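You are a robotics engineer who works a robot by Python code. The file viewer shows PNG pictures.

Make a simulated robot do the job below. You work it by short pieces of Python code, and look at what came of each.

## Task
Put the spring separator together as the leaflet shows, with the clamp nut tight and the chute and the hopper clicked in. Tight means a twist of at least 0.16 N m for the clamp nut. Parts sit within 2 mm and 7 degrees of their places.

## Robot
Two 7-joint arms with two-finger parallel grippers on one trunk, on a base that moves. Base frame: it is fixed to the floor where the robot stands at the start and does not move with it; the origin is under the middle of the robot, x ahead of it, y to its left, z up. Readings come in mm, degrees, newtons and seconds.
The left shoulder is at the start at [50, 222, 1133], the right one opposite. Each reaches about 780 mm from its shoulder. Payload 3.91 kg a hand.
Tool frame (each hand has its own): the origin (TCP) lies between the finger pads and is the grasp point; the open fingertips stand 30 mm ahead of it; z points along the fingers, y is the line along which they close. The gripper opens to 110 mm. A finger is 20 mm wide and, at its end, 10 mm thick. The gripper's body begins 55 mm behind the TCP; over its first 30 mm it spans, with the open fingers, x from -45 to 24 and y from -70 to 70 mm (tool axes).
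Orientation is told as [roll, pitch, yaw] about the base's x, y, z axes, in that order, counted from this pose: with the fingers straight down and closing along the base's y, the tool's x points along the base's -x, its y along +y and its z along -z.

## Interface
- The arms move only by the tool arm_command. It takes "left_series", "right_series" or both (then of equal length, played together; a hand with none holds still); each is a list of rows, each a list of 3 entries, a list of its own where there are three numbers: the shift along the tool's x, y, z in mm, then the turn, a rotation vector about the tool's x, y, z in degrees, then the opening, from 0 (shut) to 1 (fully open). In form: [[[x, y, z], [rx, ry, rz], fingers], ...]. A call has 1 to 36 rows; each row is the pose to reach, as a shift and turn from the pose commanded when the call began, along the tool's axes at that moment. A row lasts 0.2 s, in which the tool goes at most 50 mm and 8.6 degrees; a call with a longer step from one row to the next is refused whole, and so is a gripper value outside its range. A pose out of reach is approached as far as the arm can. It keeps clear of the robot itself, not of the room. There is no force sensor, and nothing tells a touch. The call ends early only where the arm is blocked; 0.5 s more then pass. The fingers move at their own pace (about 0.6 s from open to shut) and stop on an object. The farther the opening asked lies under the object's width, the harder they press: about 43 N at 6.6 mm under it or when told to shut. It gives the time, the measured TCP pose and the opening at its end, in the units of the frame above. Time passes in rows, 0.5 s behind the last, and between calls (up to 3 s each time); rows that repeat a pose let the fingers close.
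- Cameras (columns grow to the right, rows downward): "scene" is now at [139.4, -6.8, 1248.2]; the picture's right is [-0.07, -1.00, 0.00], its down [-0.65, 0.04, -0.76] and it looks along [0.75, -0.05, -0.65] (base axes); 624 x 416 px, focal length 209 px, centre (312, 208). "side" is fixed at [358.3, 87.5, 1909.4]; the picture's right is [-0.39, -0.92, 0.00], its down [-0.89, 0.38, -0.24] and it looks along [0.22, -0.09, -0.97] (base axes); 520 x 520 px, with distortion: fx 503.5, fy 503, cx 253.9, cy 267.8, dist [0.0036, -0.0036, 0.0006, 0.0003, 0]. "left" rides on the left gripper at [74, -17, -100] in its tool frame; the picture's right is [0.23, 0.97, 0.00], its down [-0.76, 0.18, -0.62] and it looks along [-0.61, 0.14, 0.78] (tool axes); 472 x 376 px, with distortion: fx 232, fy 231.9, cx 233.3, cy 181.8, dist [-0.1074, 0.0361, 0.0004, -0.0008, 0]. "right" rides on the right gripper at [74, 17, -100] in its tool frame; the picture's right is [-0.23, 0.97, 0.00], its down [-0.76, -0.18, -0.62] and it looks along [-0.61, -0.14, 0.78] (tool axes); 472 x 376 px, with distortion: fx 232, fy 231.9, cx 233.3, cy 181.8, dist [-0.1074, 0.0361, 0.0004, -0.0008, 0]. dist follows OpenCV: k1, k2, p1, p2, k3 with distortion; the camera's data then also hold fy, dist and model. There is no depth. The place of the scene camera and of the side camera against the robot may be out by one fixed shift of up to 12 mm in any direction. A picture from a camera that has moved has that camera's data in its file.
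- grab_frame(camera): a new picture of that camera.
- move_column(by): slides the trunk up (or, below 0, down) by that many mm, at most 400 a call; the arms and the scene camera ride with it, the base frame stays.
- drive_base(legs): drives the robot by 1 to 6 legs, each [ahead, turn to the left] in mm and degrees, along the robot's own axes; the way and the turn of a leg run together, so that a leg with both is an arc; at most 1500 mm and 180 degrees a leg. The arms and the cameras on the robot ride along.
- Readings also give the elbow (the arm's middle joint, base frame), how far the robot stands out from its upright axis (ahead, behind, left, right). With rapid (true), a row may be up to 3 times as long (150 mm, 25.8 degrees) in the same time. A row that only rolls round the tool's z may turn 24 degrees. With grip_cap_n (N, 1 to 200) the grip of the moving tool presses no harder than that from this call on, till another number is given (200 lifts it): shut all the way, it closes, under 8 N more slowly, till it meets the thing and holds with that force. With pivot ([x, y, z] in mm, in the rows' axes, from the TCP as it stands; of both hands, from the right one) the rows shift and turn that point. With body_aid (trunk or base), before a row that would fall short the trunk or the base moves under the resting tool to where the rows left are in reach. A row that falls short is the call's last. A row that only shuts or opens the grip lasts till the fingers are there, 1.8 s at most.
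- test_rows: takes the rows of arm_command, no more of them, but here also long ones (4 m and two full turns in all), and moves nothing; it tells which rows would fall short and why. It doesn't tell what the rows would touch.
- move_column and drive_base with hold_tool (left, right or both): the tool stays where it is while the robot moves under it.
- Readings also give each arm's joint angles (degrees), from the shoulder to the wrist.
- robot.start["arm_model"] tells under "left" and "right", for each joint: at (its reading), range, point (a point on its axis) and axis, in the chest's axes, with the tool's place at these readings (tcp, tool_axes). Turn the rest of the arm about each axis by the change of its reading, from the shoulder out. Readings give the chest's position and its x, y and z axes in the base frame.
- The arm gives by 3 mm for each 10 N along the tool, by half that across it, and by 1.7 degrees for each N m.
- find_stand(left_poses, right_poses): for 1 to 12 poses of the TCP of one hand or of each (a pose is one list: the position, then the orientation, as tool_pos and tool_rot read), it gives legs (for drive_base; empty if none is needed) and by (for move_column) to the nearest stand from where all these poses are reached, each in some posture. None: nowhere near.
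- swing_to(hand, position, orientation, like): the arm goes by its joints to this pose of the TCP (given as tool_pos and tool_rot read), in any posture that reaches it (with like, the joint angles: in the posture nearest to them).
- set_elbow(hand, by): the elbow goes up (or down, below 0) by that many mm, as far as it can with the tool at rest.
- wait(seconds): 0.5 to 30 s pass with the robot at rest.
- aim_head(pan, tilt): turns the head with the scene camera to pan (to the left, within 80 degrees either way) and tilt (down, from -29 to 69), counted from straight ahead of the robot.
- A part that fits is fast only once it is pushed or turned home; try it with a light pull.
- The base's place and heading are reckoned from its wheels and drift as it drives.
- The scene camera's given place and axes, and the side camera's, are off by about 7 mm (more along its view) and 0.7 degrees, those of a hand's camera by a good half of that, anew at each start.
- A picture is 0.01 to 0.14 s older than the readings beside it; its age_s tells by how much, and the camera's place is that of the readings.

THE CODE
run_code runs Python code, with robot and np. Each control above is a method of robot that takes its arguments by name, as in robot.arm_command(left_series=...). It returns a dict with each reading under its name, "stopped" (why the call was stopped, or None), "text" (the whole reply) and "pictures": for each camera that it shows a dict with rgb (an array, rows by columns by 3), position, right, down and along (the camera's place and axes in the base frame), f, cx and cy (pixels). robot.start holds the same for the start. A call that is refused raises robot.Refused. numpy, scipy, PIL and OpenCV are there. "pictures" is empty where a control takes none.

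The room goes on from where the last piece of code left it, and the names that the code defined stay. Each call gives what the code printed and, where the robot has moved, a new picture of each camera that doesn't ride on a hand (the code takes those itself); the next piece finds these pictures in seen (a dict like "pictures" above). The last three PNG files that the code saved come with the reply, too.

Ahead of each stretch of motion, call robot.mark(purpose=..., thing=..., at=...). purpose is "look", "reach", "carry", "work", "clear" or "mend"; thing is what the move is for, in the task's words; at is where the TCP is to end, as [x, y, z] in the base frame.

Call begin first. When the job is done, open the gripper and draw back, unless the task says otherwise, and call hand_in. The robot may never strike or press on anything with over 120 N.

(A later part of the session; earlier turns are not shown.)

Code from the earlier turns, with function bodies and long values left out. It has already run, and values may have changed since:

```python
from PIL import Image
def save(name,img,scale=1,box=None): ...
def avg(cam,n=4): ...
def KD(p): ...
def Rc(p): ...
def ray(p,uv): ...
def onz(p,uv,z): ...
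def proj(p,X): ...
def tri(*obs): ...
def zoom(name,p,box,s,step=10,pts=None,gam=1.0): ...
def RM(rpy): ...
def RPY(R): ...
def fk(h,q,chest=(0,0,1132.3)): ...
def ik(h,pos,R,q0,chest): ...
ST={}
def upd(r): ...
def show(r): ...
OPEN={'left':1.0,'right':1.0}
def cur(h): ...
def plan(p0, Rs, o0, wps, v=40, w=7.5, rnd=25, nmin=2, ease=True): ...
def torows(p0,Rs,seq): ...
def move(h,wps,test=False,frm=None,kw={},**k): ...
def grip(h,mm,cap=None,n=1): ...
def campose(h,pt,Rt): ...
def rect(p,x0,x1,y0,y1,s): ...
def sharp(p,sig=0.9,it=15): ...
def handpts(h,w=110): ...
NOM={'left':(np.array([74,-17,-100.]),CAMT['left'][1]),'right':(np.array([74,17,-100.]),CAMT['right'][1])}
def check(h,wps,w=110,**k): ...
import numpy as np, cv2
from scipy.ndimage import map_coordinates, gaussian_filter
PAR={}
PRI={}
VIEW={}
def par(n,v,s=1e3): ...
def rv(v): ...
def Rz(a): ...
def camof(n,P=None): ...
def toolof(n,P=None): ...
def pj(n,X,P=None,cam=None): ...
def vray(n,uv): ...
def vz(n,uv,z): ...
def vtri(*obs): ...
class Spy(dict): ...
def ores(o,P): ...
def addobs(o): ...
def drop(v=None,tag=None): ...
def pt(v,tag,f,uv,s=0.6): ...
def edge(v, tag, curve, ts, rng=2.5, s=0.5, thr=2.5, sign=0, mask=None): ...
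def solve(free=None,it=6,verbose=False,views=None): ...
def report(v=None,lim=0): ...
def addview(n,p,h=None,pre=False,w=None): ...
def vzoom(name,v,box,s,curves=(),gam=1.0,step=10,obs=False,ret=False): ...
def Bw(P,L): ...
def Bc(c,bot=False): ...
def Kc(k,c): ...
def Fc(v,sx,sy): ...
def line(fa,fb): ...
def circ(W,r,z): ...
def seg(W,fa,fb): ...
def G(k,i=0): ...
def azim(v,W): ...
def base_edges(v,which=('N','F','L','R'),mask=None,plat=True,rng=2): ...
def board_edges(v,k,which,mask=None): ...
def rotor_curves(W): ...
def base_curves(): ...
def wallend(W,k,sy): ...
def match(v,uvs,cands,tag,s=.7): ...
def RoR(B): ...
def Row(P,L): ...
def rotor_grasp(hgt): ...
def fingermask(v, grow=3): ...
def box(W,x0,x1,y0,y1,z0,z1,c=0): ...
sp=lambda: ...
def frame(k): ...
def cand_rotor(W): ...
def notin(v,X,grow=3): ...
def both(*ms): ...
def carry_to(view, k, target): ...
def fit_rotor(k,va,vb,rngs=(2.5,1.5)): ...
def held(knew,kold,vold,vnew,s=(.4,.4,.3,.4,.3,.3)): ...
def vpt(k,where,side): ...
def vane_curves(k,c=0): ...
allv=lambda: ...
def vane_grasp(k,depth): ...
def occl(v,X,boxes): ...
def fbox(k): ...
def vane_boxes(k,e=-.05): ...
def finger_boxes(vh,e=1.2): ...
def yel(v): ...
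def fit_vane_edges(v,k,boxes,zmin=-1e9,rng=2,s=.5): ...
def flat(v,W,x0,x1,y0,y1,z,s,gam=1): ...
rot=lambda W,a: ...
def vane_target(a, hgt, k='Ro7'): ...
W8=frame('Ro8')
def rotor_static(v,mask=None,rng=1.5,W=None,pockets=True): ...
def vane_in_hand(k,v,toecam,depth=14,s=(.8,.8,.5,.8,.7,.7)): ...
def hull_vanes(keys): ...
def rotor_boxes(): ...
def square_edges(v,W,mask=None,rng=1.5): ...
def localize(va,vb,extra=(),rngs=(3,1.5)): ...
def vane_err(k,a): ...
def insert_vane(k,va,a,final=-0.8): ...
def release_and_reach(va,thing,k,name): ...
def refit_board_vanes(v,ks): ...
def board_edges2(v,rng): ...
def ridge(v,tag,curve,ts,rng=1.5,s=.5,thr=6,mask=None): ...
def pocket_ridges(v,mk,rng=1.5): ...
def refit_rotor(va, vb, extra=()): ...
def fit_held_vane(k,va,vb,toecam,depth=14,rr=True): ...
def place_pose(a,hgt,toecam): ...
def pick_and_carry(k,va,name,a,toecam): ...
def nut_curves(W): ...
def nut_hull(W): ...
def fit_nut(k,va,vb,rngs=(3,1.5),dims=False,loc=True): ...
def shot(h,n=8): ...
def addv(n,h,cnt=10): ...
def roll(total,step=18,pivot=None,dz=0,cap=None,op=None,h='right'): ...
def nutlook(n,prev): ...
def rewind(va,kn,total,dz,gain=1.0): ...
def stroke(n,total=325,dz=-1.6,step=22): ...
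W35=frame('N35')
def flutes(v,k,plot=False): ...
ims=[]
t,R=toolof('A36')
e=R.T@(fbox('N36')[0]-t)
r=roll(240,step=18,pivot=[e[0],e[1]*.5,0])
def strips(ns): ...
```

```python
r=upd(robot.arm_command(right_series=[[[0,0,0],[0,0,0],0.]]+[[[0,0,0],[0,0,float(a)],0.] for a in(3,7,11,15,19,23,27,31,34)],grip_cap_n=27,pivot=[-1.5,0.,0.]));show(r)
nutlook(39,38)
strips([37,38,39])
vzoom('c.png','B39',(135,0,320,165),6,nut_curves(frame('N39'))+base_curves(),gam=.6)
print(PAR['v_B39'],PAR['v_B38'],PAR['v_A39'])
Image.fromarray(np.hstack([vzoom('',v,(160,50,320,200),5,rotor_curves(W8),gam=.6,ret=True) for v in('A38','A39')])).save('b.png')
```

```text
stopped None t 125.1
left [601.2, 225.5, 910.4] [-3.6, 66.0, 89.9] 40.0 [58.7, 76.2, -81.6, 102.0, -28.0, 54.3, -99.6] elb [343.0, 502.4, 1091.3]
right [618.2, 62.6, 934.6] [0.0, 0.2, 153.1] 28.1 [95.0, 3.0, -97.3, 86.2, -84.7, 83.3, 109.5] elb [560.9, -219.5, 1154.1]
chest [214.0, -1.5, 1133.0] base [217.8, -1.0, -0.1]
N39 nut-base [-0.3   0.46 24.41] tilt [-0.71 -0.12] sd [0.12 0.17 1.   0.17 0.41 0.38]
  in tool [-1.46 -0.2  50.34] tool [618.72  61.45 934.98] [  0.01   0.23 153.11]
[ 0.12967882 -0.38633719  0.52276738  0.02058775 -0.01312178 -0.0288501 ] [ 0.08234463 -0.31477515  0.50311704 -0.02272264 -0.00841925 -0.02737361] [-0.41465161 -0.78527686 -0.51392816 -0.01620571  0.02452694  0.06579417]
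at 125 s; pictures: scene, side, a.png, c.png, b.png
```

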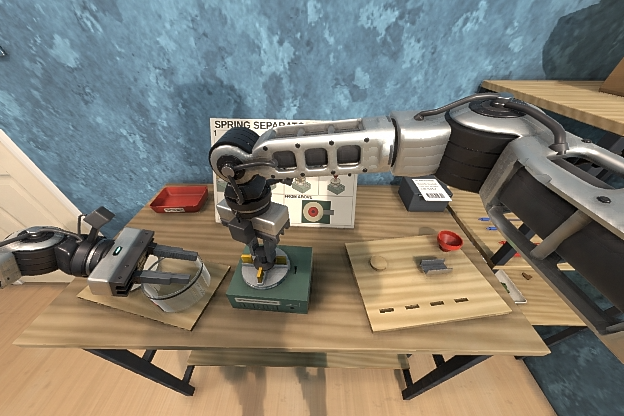

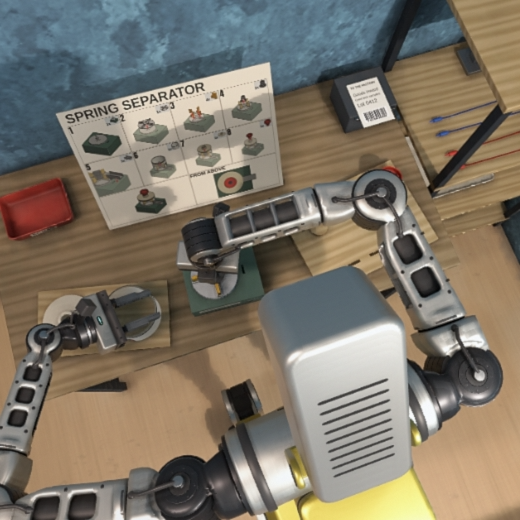

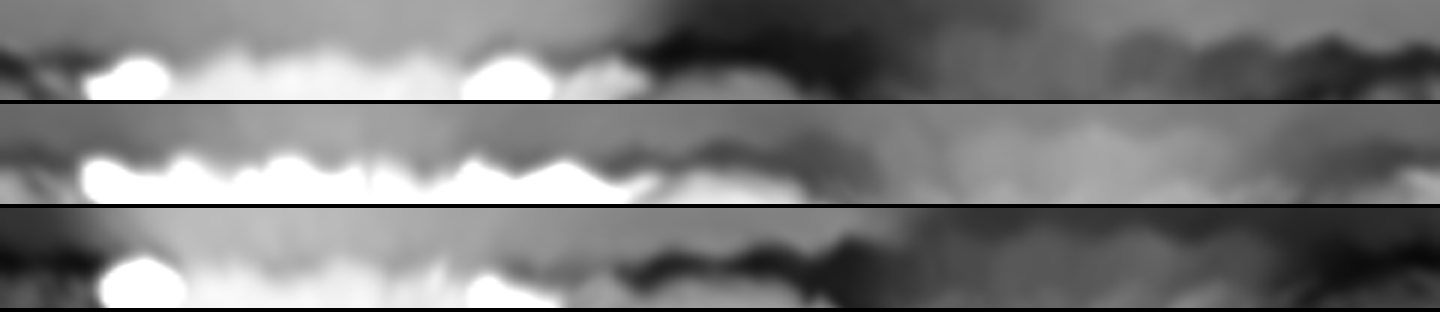

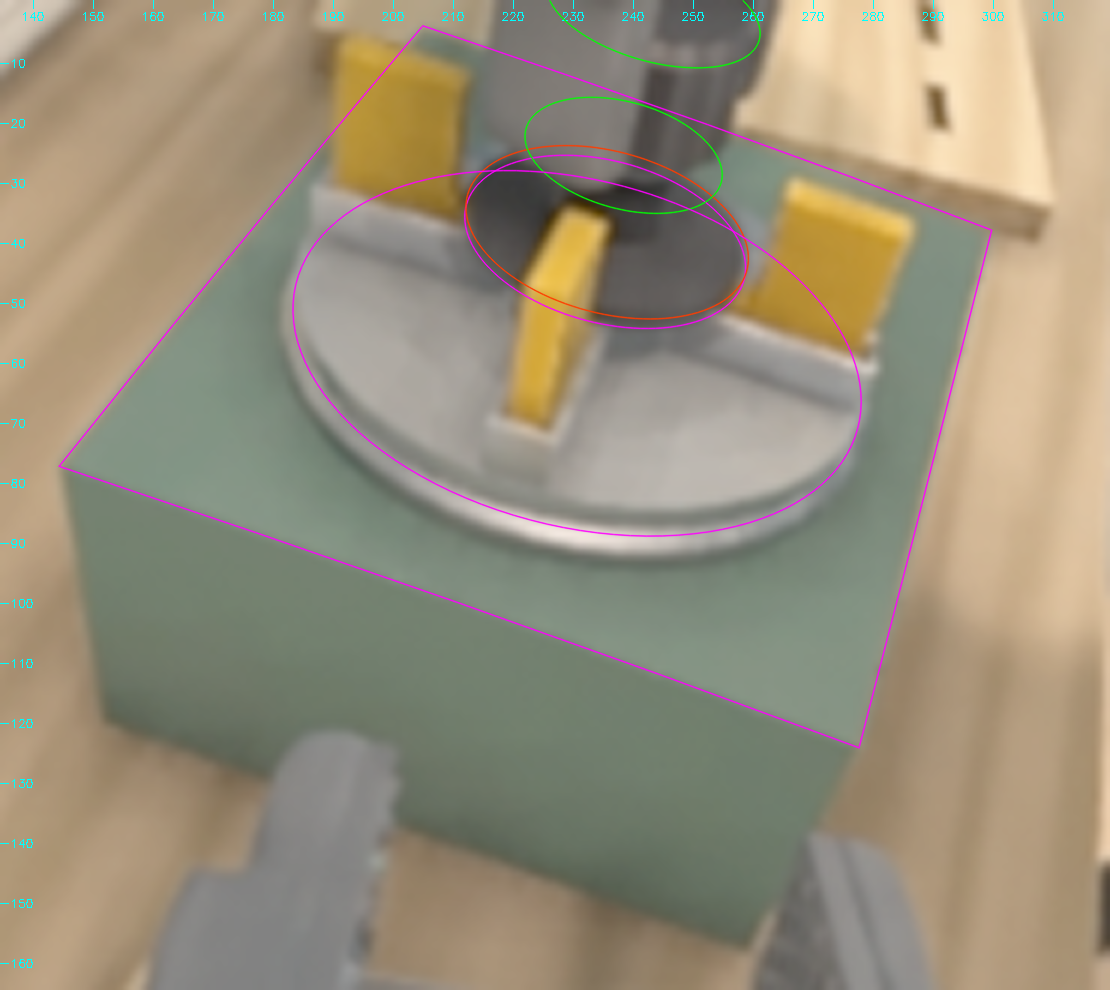

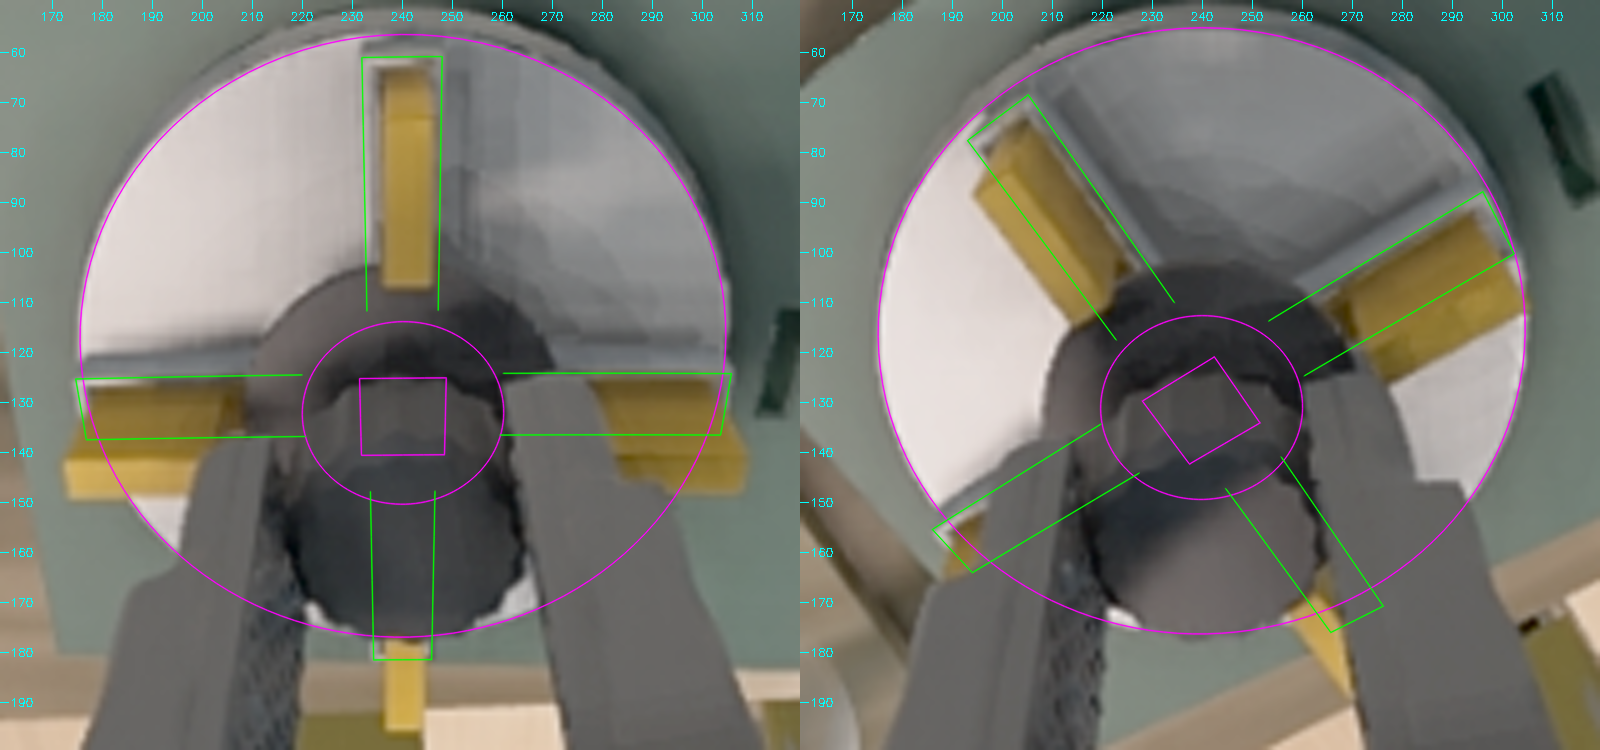

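```python
Image.fromarray(np.hstack([vzoom('','A21',(280,10,410,140),6,gam=.7,ret=True),vzoom('','A15',(300,100,404,204),7,gam=.7,ret=True).repeat(1,0)[:728]][0:1]+[np.pad(vzoom('','A15',(300,100,404,204),7,gam=.7,ret=True),((0,52),(0,0),(0,0)))])).save('a.png')
Image.fromarray(np.hstack([vzoom('','A3',(70,140,170,230),8,gam=.7,ret=True),vzoom('','R0',(232,172,277,208),20,gam=.7,ret=True)])).save('b.png')
Image.fromarray(np.hstack([vzoom('','C0',(383,195,419,222),22,gam=.7,ret=True),vzoom('','C2',(415,250,460,283),18,gam=.7,ret=True)])).save('c.png')
```

```text
at 125 s; pictures: a.png, b.png, c.png
```

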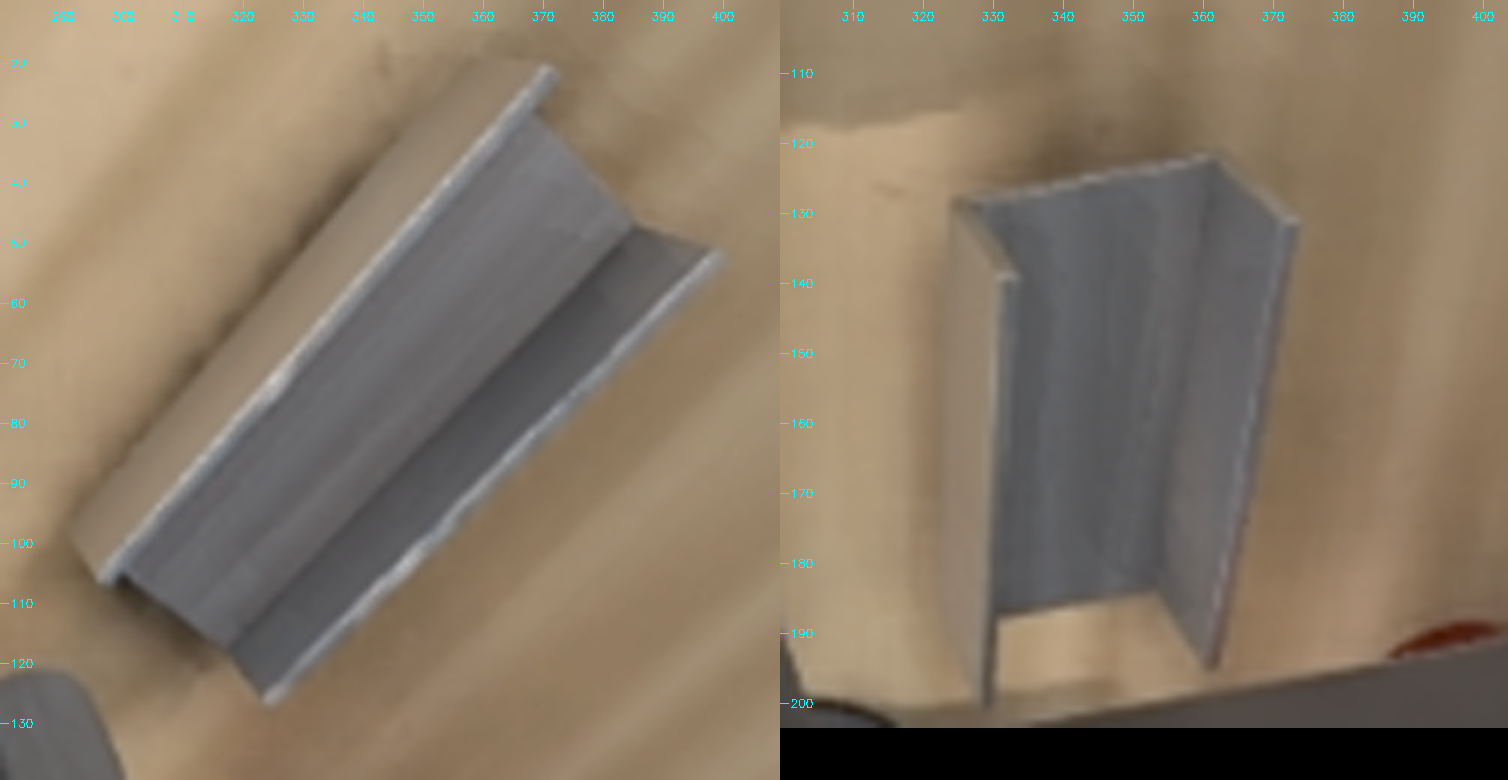

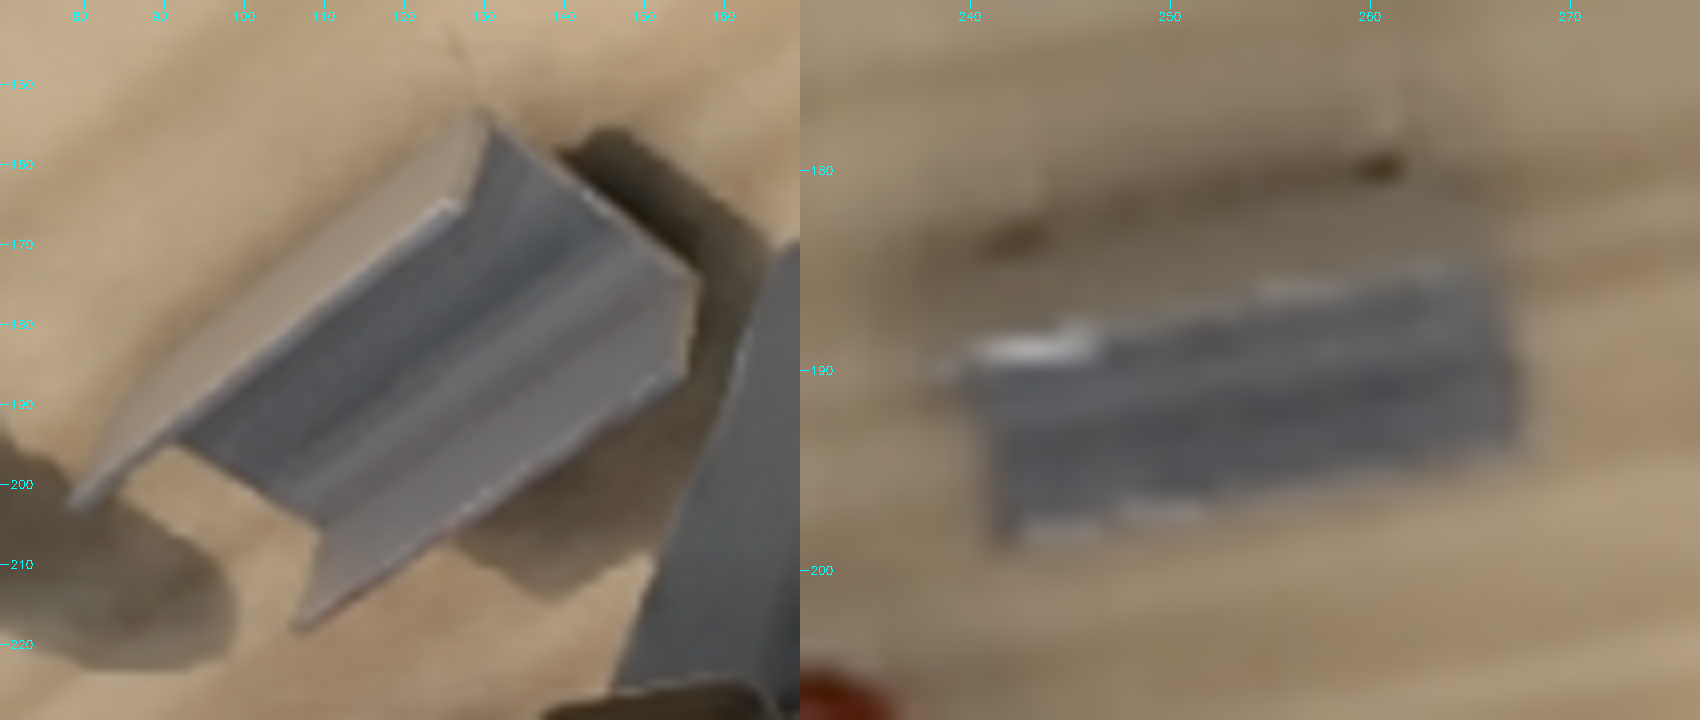

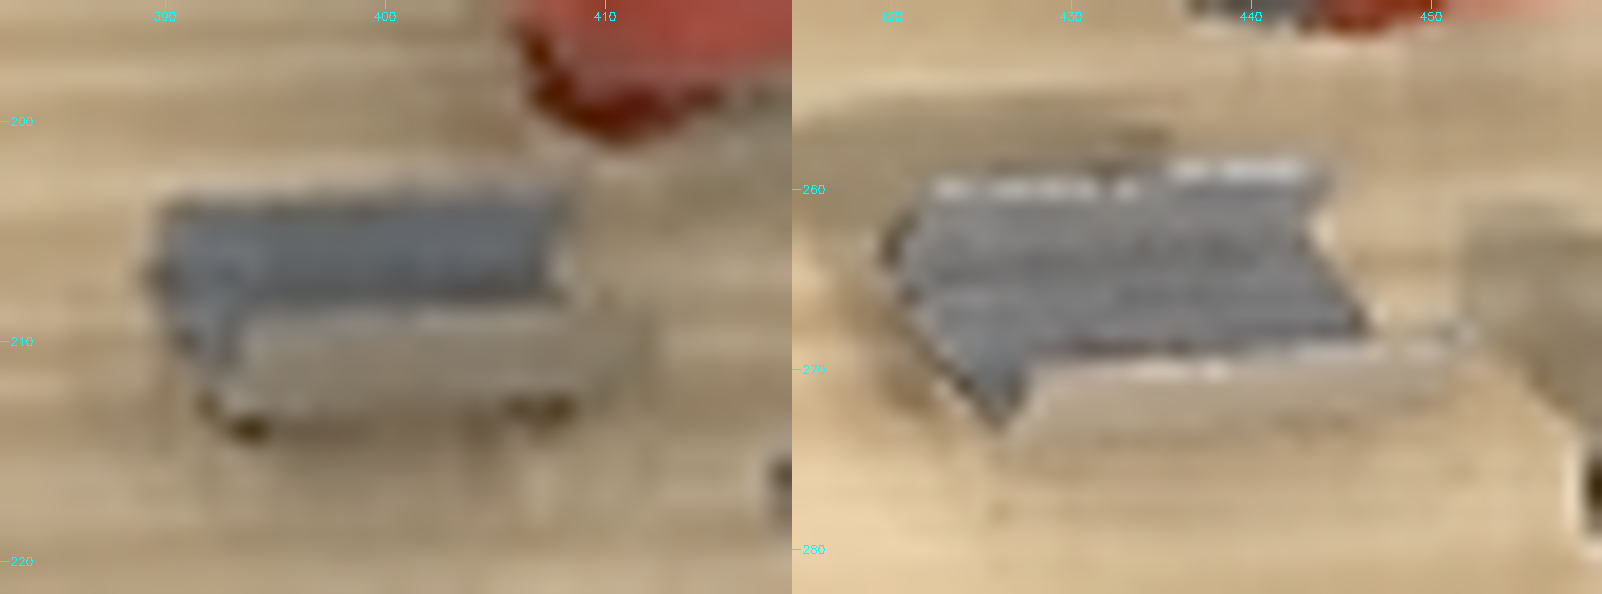

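```python
CO={'NL':{'A21':(371.3,20.8),'A15':(332.3,138.5),'A3':(126.3,165)},'FL':{'A21':(399,51.5),'A15':(372.8,131),'A3':(154.7,186)},
'NR':{'A21':(296.8,106.5),'A15':(329.3,200.7),'A3':(78.3,203.3),'A18':(334.5,129)},'FR':{'A21':(324,126.5),'A15':(361.3,195),'A3':(106.5,218.5),'A18':(374.5,121.3)},
'fFL':{'A21':(384.7,47),'A15':(361.5,122.5),'A3':(155.5,174)},'fFR':{'A21':(317.5,117.3),'A15':(353.3,184.3),'A3':(109.8,205)}}
for k,d in CO.items(): print(k,vtri(*d.items()))
print('rail L',vtri(('R0',(260.5,180)),('C0',(393.5,214))),vz('R0',(260.5,180),812));print('rail R',vtri(('R0',(242.3,183.5)),('C0',(407.5,213))),vz('R0',(242.3,183.5),812))
ims=[]
for v in ['A8','A12','A13','A14','L0','A10']:
    q=pj(v,[620,-320,822])[0];print(v,q.round(),camof(v)[0].round())
vzoom('a.png','A12',(300,130,400,215),10,gam=.6)
Image.fromarray(np.hstack([vzoom('','A13',(0,195,40,240),16,gam=.6,ret=True),vzoom('','A14',(0,195,40,240),16,gam=.6,ret=True)])).save('b.png')
Image.fromarray(np.hstack([vzoom('','L0',(0,85,35,125),18,gam=.7,ret=True),vzoom('','A15',(312,100,372,140),18,gam=.6,ret=True)])).save('c.png')
```

```text
NL (array([ 601.23, -300.6 ,  838.02]), [0.3, 0.5, 0.2])
FL (array([ 628.54, -298.93,  837.88]), [0.6, 0.6, 0.0])
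NR (array([ 604.97, -362.57,  834.86]), [0.1, 0.6, 0.5, 0.0])
FR (array([ 632.01, -360.94,  834.41]), [0.2, 0.5, 0.4, 0.2])
fFL (array([ 627.49, -299.3 ,  822.99]), [0.5, 0.4, 0.1])
fFR (array([ 630.84, -360.68,  819.29]), [0.1, 0.7, 0.8])
rail L (array([ 610.69, -310.49,  808.58]), [1.0, 1.0]) [ 606.81407812 -310.61616529  812.        ]
rail R (array([ 605.4 , -351.56,  815.46]), [0.7, 0.7]) [ 607.31185948 -352.25743969  812.        ]
A8 [339. 228.] [ 542. -118.  979.]
A12 [346. 196.] [ 544. -164.  978.]
A13 [  2. 221.] [ 511.   91. 1032.]
A14 [ -4. 227.] [ 510.   90. 1020.]
L0 [  5. 104.] [ 396.   52. 1216.]
A10 [312. 279.] [ 638.   97. 1032.]
at 125 s; pictures: a.png, b.png, c.png
```

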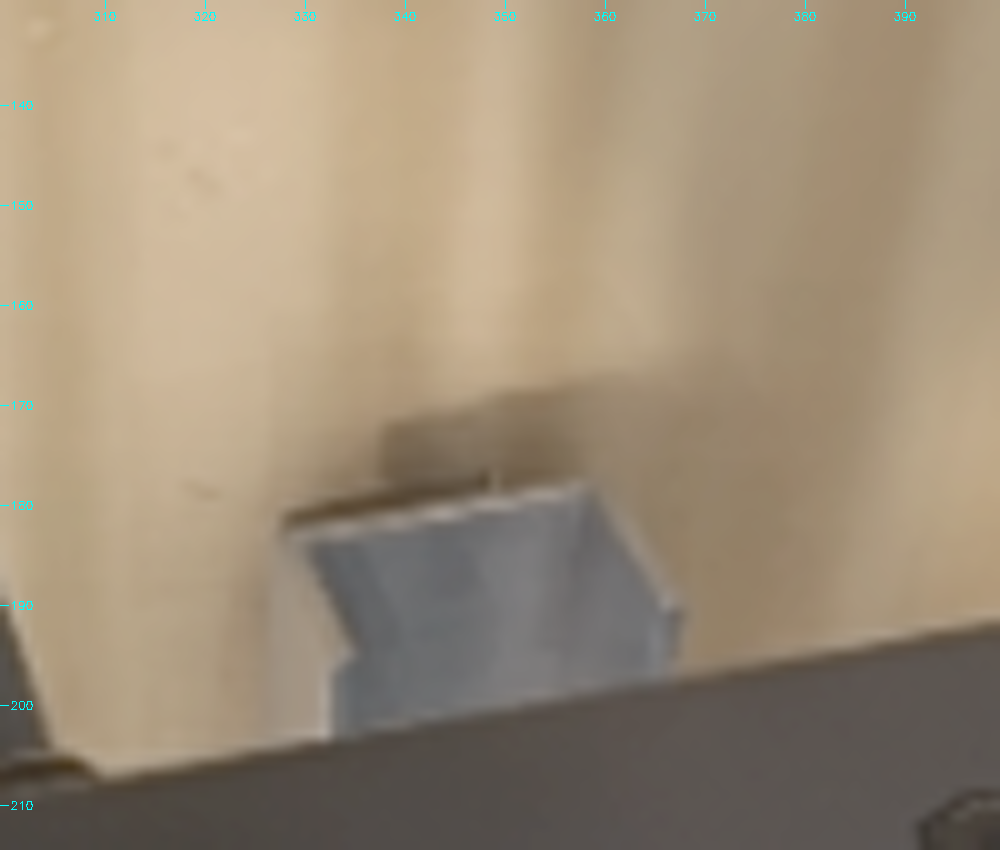

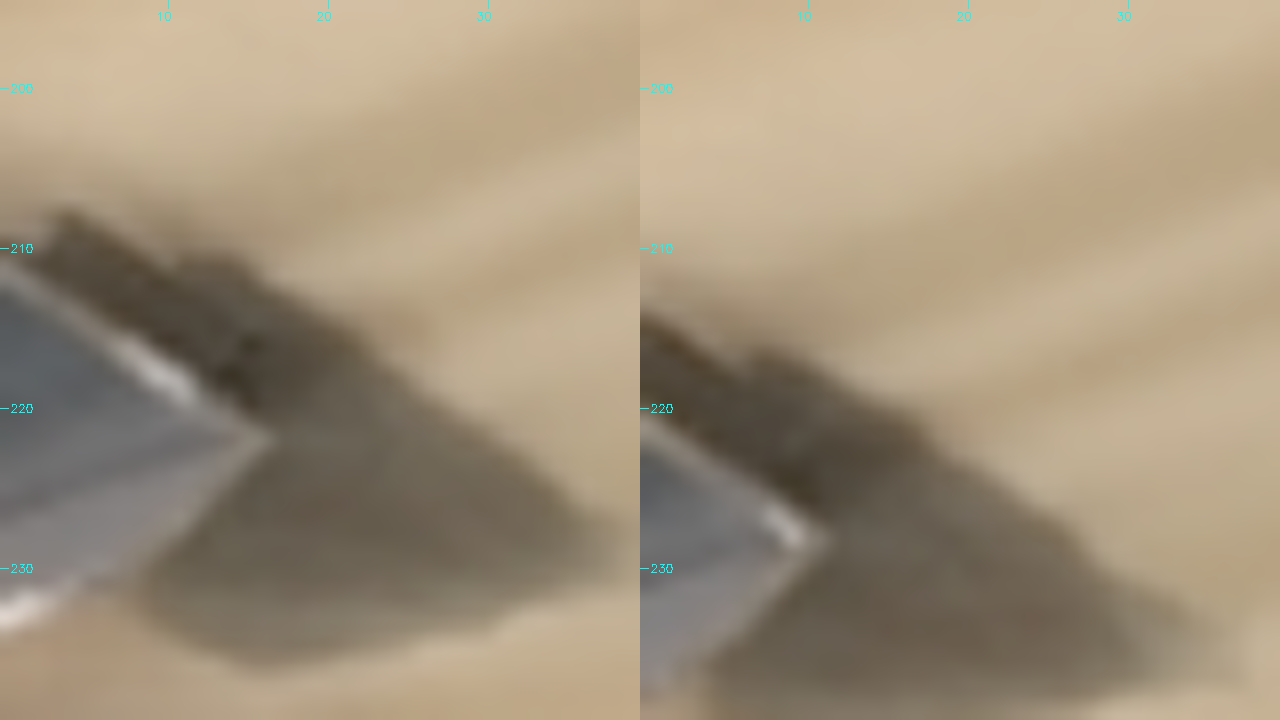

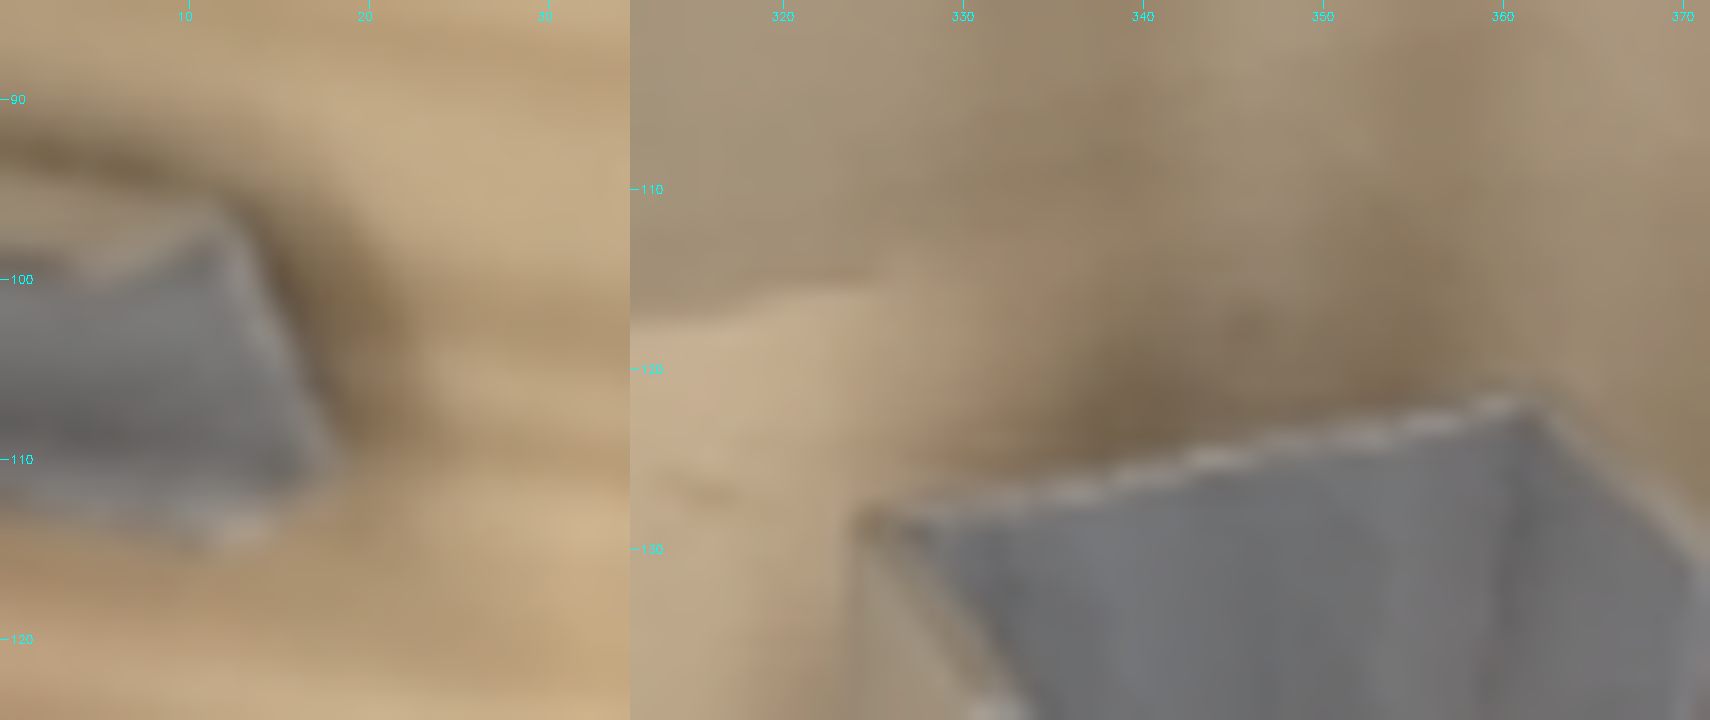

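```python
# chute frame: origin mid of the inner end at wall-top height, x outward, level frame; slope is a shape value
par('Cd',[62,14.4,1.7,15,3.1,17],[3,1,.4,2,1,2]) # length, half outer width, wall thickness, wall top to floor top, slope, wall top to underside
par('Ch',[615,-299.8,-86.5,838,0,0],[1e3,1e3,3,1e3,.3,.3])
def chW(k):
    W=frame(k)
    def f(P,L):
        return W(P,np.atleast_2d(L)@rv([0,P['Cd'][4],0]).T)
    return f
def chpt(k,end,side,what):
    W=chW(k)
    def f(P):
        d=P['Cd'];return W(P,[d[0]*end,side*(d[1]-d[2]/2 if what=='top' else d[1]-d[2]),0 if what=='top' else -d[3]])
    return f
for name,d in CO.items():
    what='floor' if name[0]=='f' else 'top';nm=name[-2:]
    for v,uv in d.items(): pt(v,'ch'+name,chpt('Ch',0 if nm[1]=='L' else 1,1 if nm[0]=='F' else -1,what),uv,.6)
solve(it=4,free=['Ch','Cd','v_A21','v_A15','v_A18','v_A3'],verbose=['C'])
def chute_curves(k,c=0):
    W=chW(k);d=PAR['Cd'];pr=[(-d[1],0),(-d[1],-d[5]),(d[1],-d[5]),(d[1],0),(d[1]-d[2],0),(d[1]-d[2],-d[3]),(-d[1]+d[2],-d[3]),(-d[1]+d[2],0),(-d[1],0)]
    return [(W(PAR,[[x,y,z] for y,z in pr]),c) for x in(0,d[0])]+[(W(PAR,[[0,y,z],[d[0],y,z]]),c) for y,z in pr[:-1]]
Image.fromarray(np.hstack([vzoom('','A21',(280,10,410,140),6,chute_curves('Ch'),gam=.7,ret=True),vzoom('','A12',(305,150,383,228),10,chute_curves('Ch'),gam=.6,ret=True)])).save('a.png')
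Image.fromarray(np.hstack([flat(v,Bw,-15,15,-72,-54,0,14,gam=.6) for v in('A23','A38','A39')])).save('b.png')
Image.fromarray(np.hstack([flat(v,Bw,-15,15,-72,-54,0,14,gam=.6) for v in('A13','A19','A24')])).save('c.png')
for uv in[(327.7,180.7),(348.3,176.5)]: print(vz('A12',uv,PAR['KR'][3]),RoR(PAR['Ch']).T@(vz('A12',uv,PAR['KR'][3])-fbox('Ch')[0]))
```

```text
Cd [61.77 14.51  1.94 14.85  2.67 17.  ] +- [0.29 0.22 0.33 0.39 0.44 2.  ]
Ch [ 614.94 -300.08  -86.9   837.68   -0.05    0.15] +- [0.21 0.17 0.22 0.35 0.29 0.28]
[ 605.00643092 -307.69074027  811.20652378] [  7.04145226 -10.26131911 -26.50138694]
[ 623.88872423 -305.86456286  811.20652378] [  6.23937328   8.69204769 -26.45157393]
at 125 s; pictures: a.png, b.png, c.png
```

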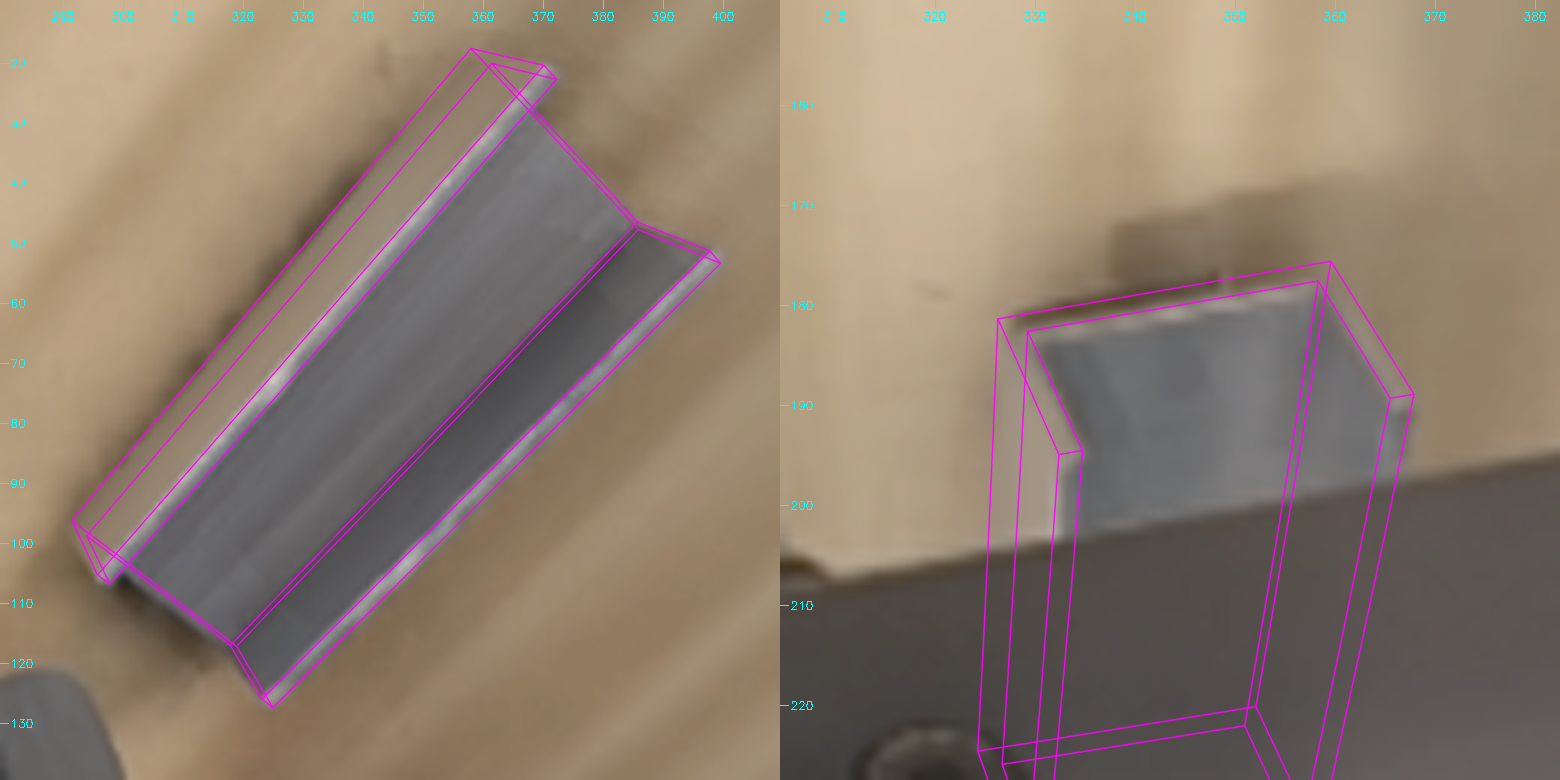

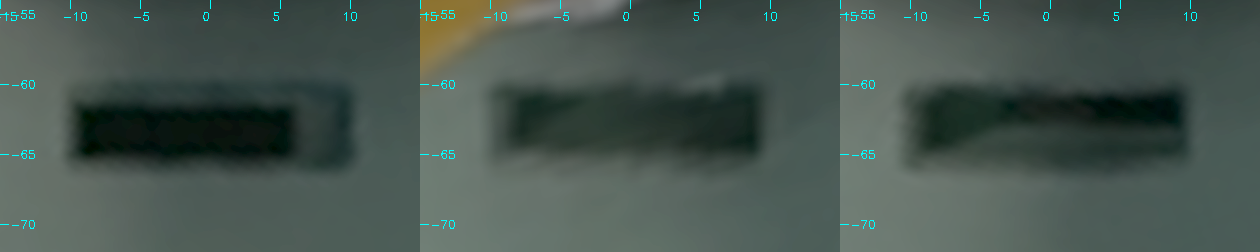

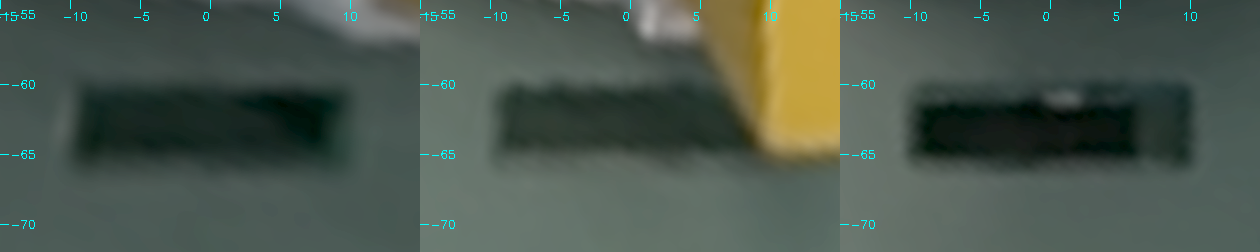

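```python
t,R=toolof('A39')
robot.mark(purpose='clear',thing='clamp nut',at=[float(t[0]),float(t[1]),float(t[2]+35)])
grip('right',40)
addview('A40',shot('right',10));addview('B40',shot('left',10));par('N40',PAR['N39'],[.7,.7,1,2,.5,.5]);fit_nut('N40','A40','B40')
def chute_grasp(depth):
    c=frame('Ch')(PAR,[10.5,0,-.5])[0];return c+[0,0,30-depth],RM([0,0,PAR['Ch'][2]])
pg,Rg=chute_grasp(-12)
robot.mark(purpose='reach',thing='chute',at=[float(x) for x in chute_grasp(14)[0]])
t,R=toolof('A40')
wps=[(t+[0,0,36],[0,0,160],42,20),([615,-200,955],[0,0,-108],46),(pg+[0,0,25],Rg,48),(pg,Rg,48,20)]
r=move('right',wps,frm=(t,R),v=42,w=8,rnd=16)
addview('A41',shot('right',10));addview('B41',shot('left',10));addview('C41',shot('scene',6))
vzoom('a.png','A41',(170,80,320,230),7,chute_curves('Ch'),gam=.7)
vzoom('b.png','B41',(170,0,305,100),8,gam=.7)
```

```text
right grip None [618.3, 62.6, 934.6] [0.0, 0.1, 152.1] w 39.9
N40 nut-base [-0.36  0.55 24.47] tilt [-0.68 -0.18] sd [0.12 0.16 1.   0.17 0.42 0.38]
  in tool [-1.72 -0.26 50.35] tool [618.91  61.27 935.05] [ -0.03   0.14 152.19]
right rows 19 stopped None t 129.9 [614.3, -308.3, 879.8] [-0.2, 0.3, -87.1] w 47.9 err [-1.2  2.3  0.6] q [88.8, 67.3, -100.6, 110.5, -94.3, 79.1, -49.2]
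at 130 s; pictures: scene, side, a.png, b.png
```

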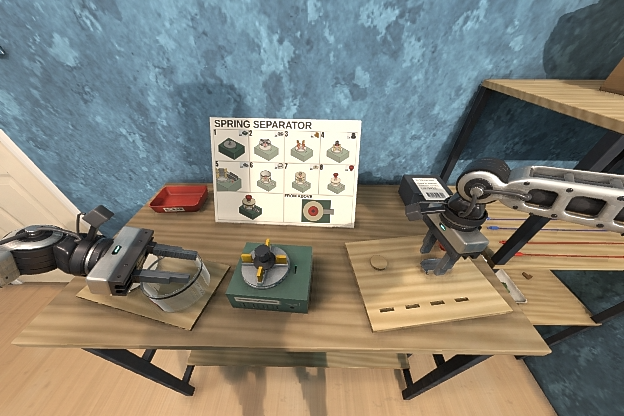

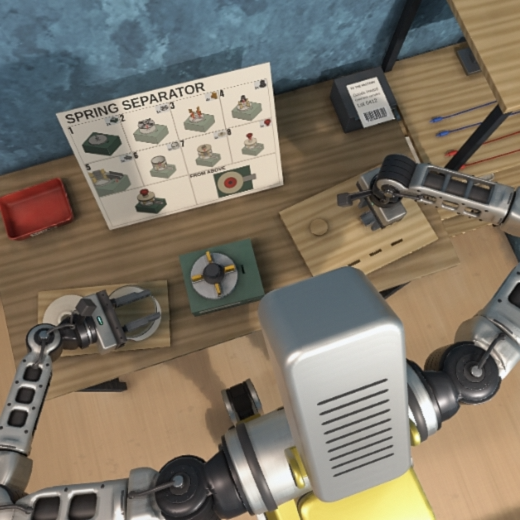

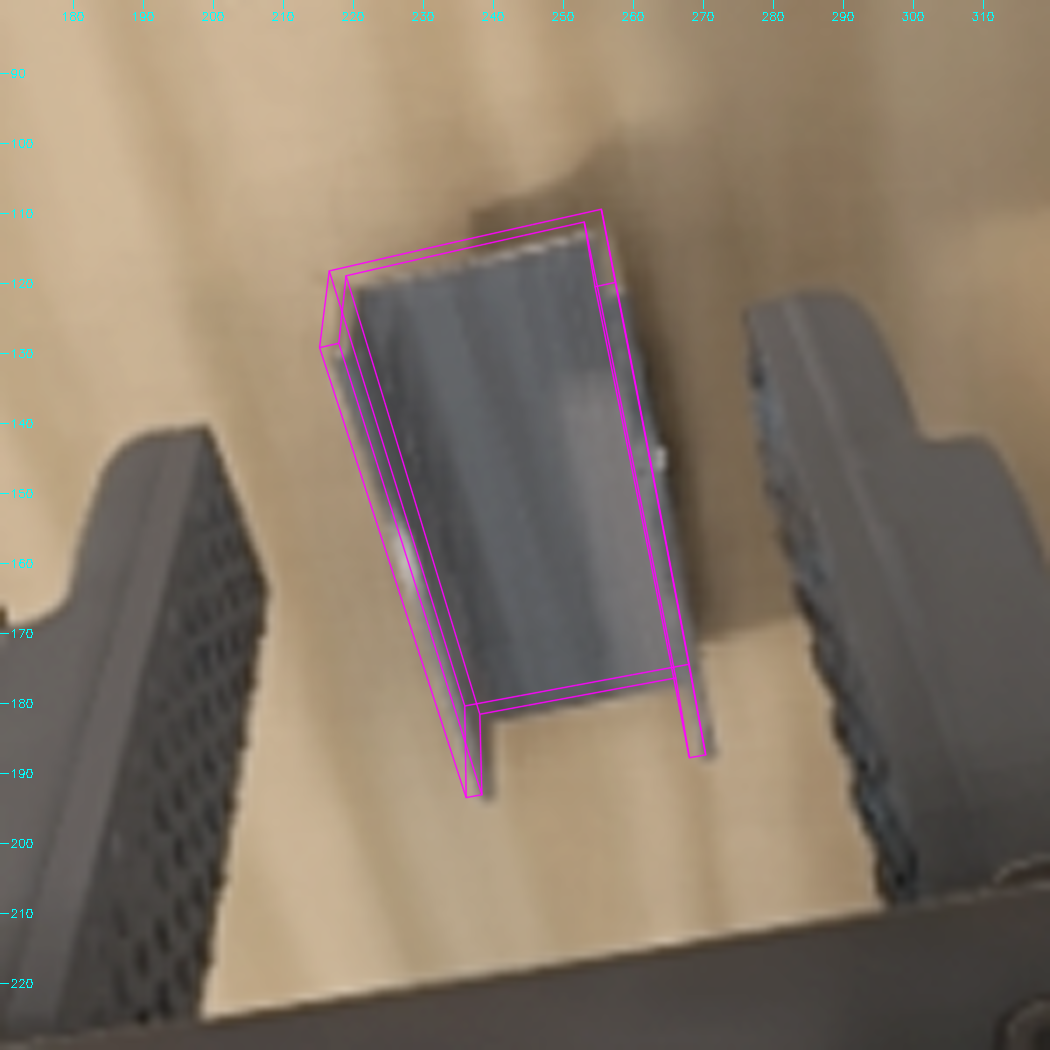

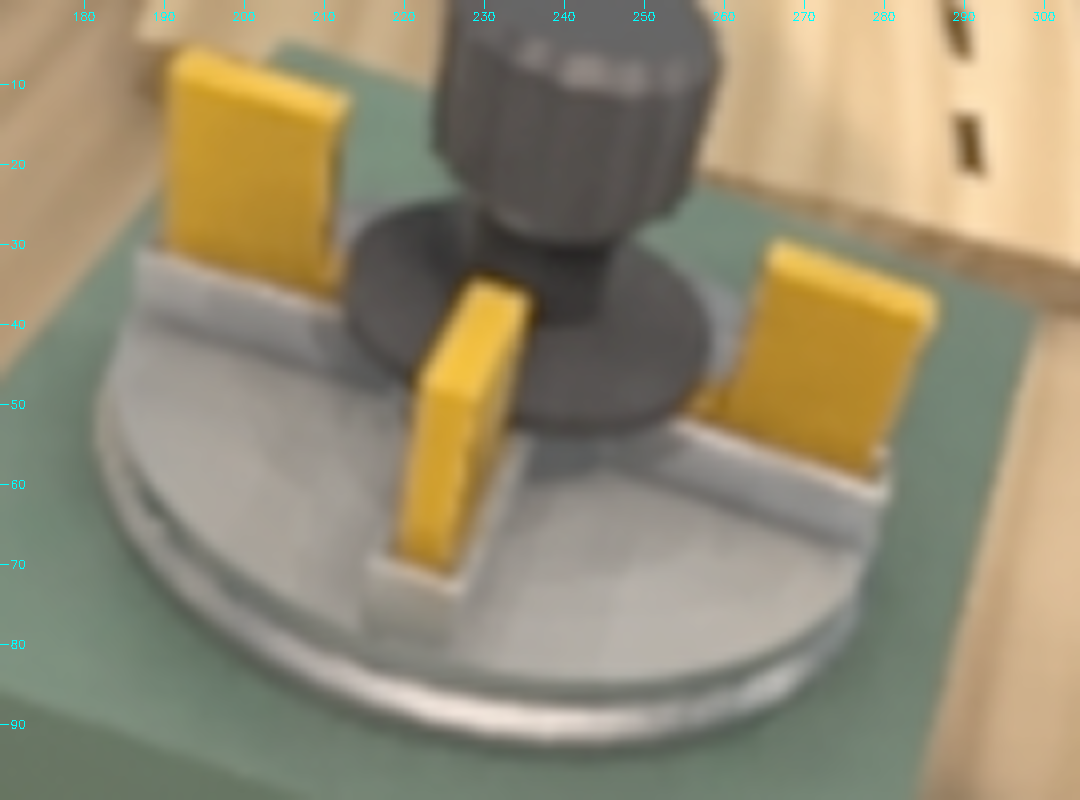

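```python
def shot(h,n=8):
    p=avg(h,n);p['h']=h
    if h in NOM: p['w']=ST['r'][h+'_gripper_width'];p['tp'],p['tR']=cur(h)
    return p
_av=addview
def addview(n,p,h=None,pre=False,w=None):
    import io,contextlib
    with contextlib.redirect_stdout(io.StringIO()): _av(n,p,h,pre,w)
    if VIEW[n]['h'] in NOM: PRI['v_'+n][1][:3]=.65
PRI['v_A41'][1][:3]=.9
for nm,(e_,s_,w_,uv) in {'a':(1,-1,'top',(238.8,193.8)),'b':(1,1,'top',(270.8,188)),'c':(1,-1,'floor',(239.7,182.5)),'d':(1,1,'floor',(266.5,177.3)),'e':(0,-1,'floor',(220.5,120.8)),'f':(0,1,'floor',(254,113.5))}.items():
    pt('A41','ch'+nm,chpt('Ch',e_,s_,w_),uv,.6)
mk=fingermask('A41')
def chute_edges(v,k,mk,rng=1.5):
    W=chW(k)
    edge(v,k+'eIn',seg(W,lambda P:(0,-11,-P['Cd'][3]),lambda P:(0,11,-P['Cd'][3])),np.linspace(0,1,16),rng=rng,mask=mk)
    edge(v,k+'eOut',seg(W,lambda P:(P['Cd'][0],-10,-P['Cd'][3]),lambda P:(P['Cd'][0],10,-P['Cd'][3])),np.linspace(0,1,16),rng=rng,mask=mk)
solve(it=3,free=['v_A41']);chute_edges('A41','Ch',mk)
for rng in(2.5,1.5):
    board_edges('A41','KR','NFR',mask=mk)
    solve(it=3,free=['Ch','Cd','v_A41','v_A21','v_A15','v_A18','v_A3'],verbose=['C','v_A41'] if rng==1.5 else False)
report('A41')
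vzoom('a.png','A41',(200,95,290,205),8,chute_curves('Ch'),gam=.7,obs=True)
pg,Rg=chute_grasp(14);t,R=toolof('A41');print(pg-t)
move('right',[(pg+[0,0,16],Rg,44),(pg,Rg,40)],frm=(t,R),v=11,rnd=5)
r=grip('right',0,cap=43)
addview('A42',shot('right',10))
vzoom('b.png','A42',(190,100,310,230),7,chute_curves('Ch'),gam=.7)
assert 25<r['right_gripper_width']<31
robot.mark(purpose='carry',thing='chute',at=[608.5,-1.5,902.])
r=move('right',[(pg+[0,0,18],Rg,0,10),(pg+[0,0,82],Rg,0)],frm=(pg,Rg),v=32)
addview('A43',shot('right',10));addview('C43',shot('scene',8))
vzoom('c.png','A43',(170,50,320,230),6,gam=.7)
```

```text
Cd [61.62 14.56  2.14 14.43  2.84 17.  ] +- [0.25 0.21 0.29 0.32 0.41 2.  ]
Ch [ 614.71 -300.1   -86.76  837.92   -0.04    0.3 ] +- [0.18 0.16 0.18 0.31 0.29 0.26]
v_A41 [-1.17  0.92 -0.48 -0.01  0.15 -0.02] +- [0.24 0.26 0.15 0.1  0.1  0.08]
A41 cha 2 [0.1 0.4]
A41 chb 2 [-0.1  0.4]
A41 chc 2 [-0.   0.1]
A41 chd 2 [0.9 0.2]
A41 che 2 [ 0.2 -0.4]
A41 chf 2 [ 0.5 -0.7]
A41 CheIn 16 mean -0.06 rms 0.69
A41 CheOut 16 mean -0.02 rms 0.10
A41 eKRN 23 mean 0.06 rms 0.09
A41 eKRF 22 mean 0.10 rms 0.16
[  0.52543433  -1.89757968 -25.58732862]
right rows 4 stopped None t 131.0 [615.6, -311.1, 852.4] [0.2, -0.3, -86.8] w 39.8 err [ 0.3 -0.5 -1. ] q [85.7, 66.6, -101.8, 109.4, -97.3, 75.8, -49.4]
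right grip None [615.7, -311.0, 852.5] [0.2, -0.3, -86.8] w 27.7
right rows 5 stopped None t 133.0 [615.4, -312.2, 935.6] [0.2, -0.3, -86.8] w 27.7 err [ 0.1 -1.6  0.2] q [93.5, 68.8, -95.3, 112.0, -90.0, 87.6, -50.0]
at 133 s; pictures: scene, side, a.png, b.png, c.png
```

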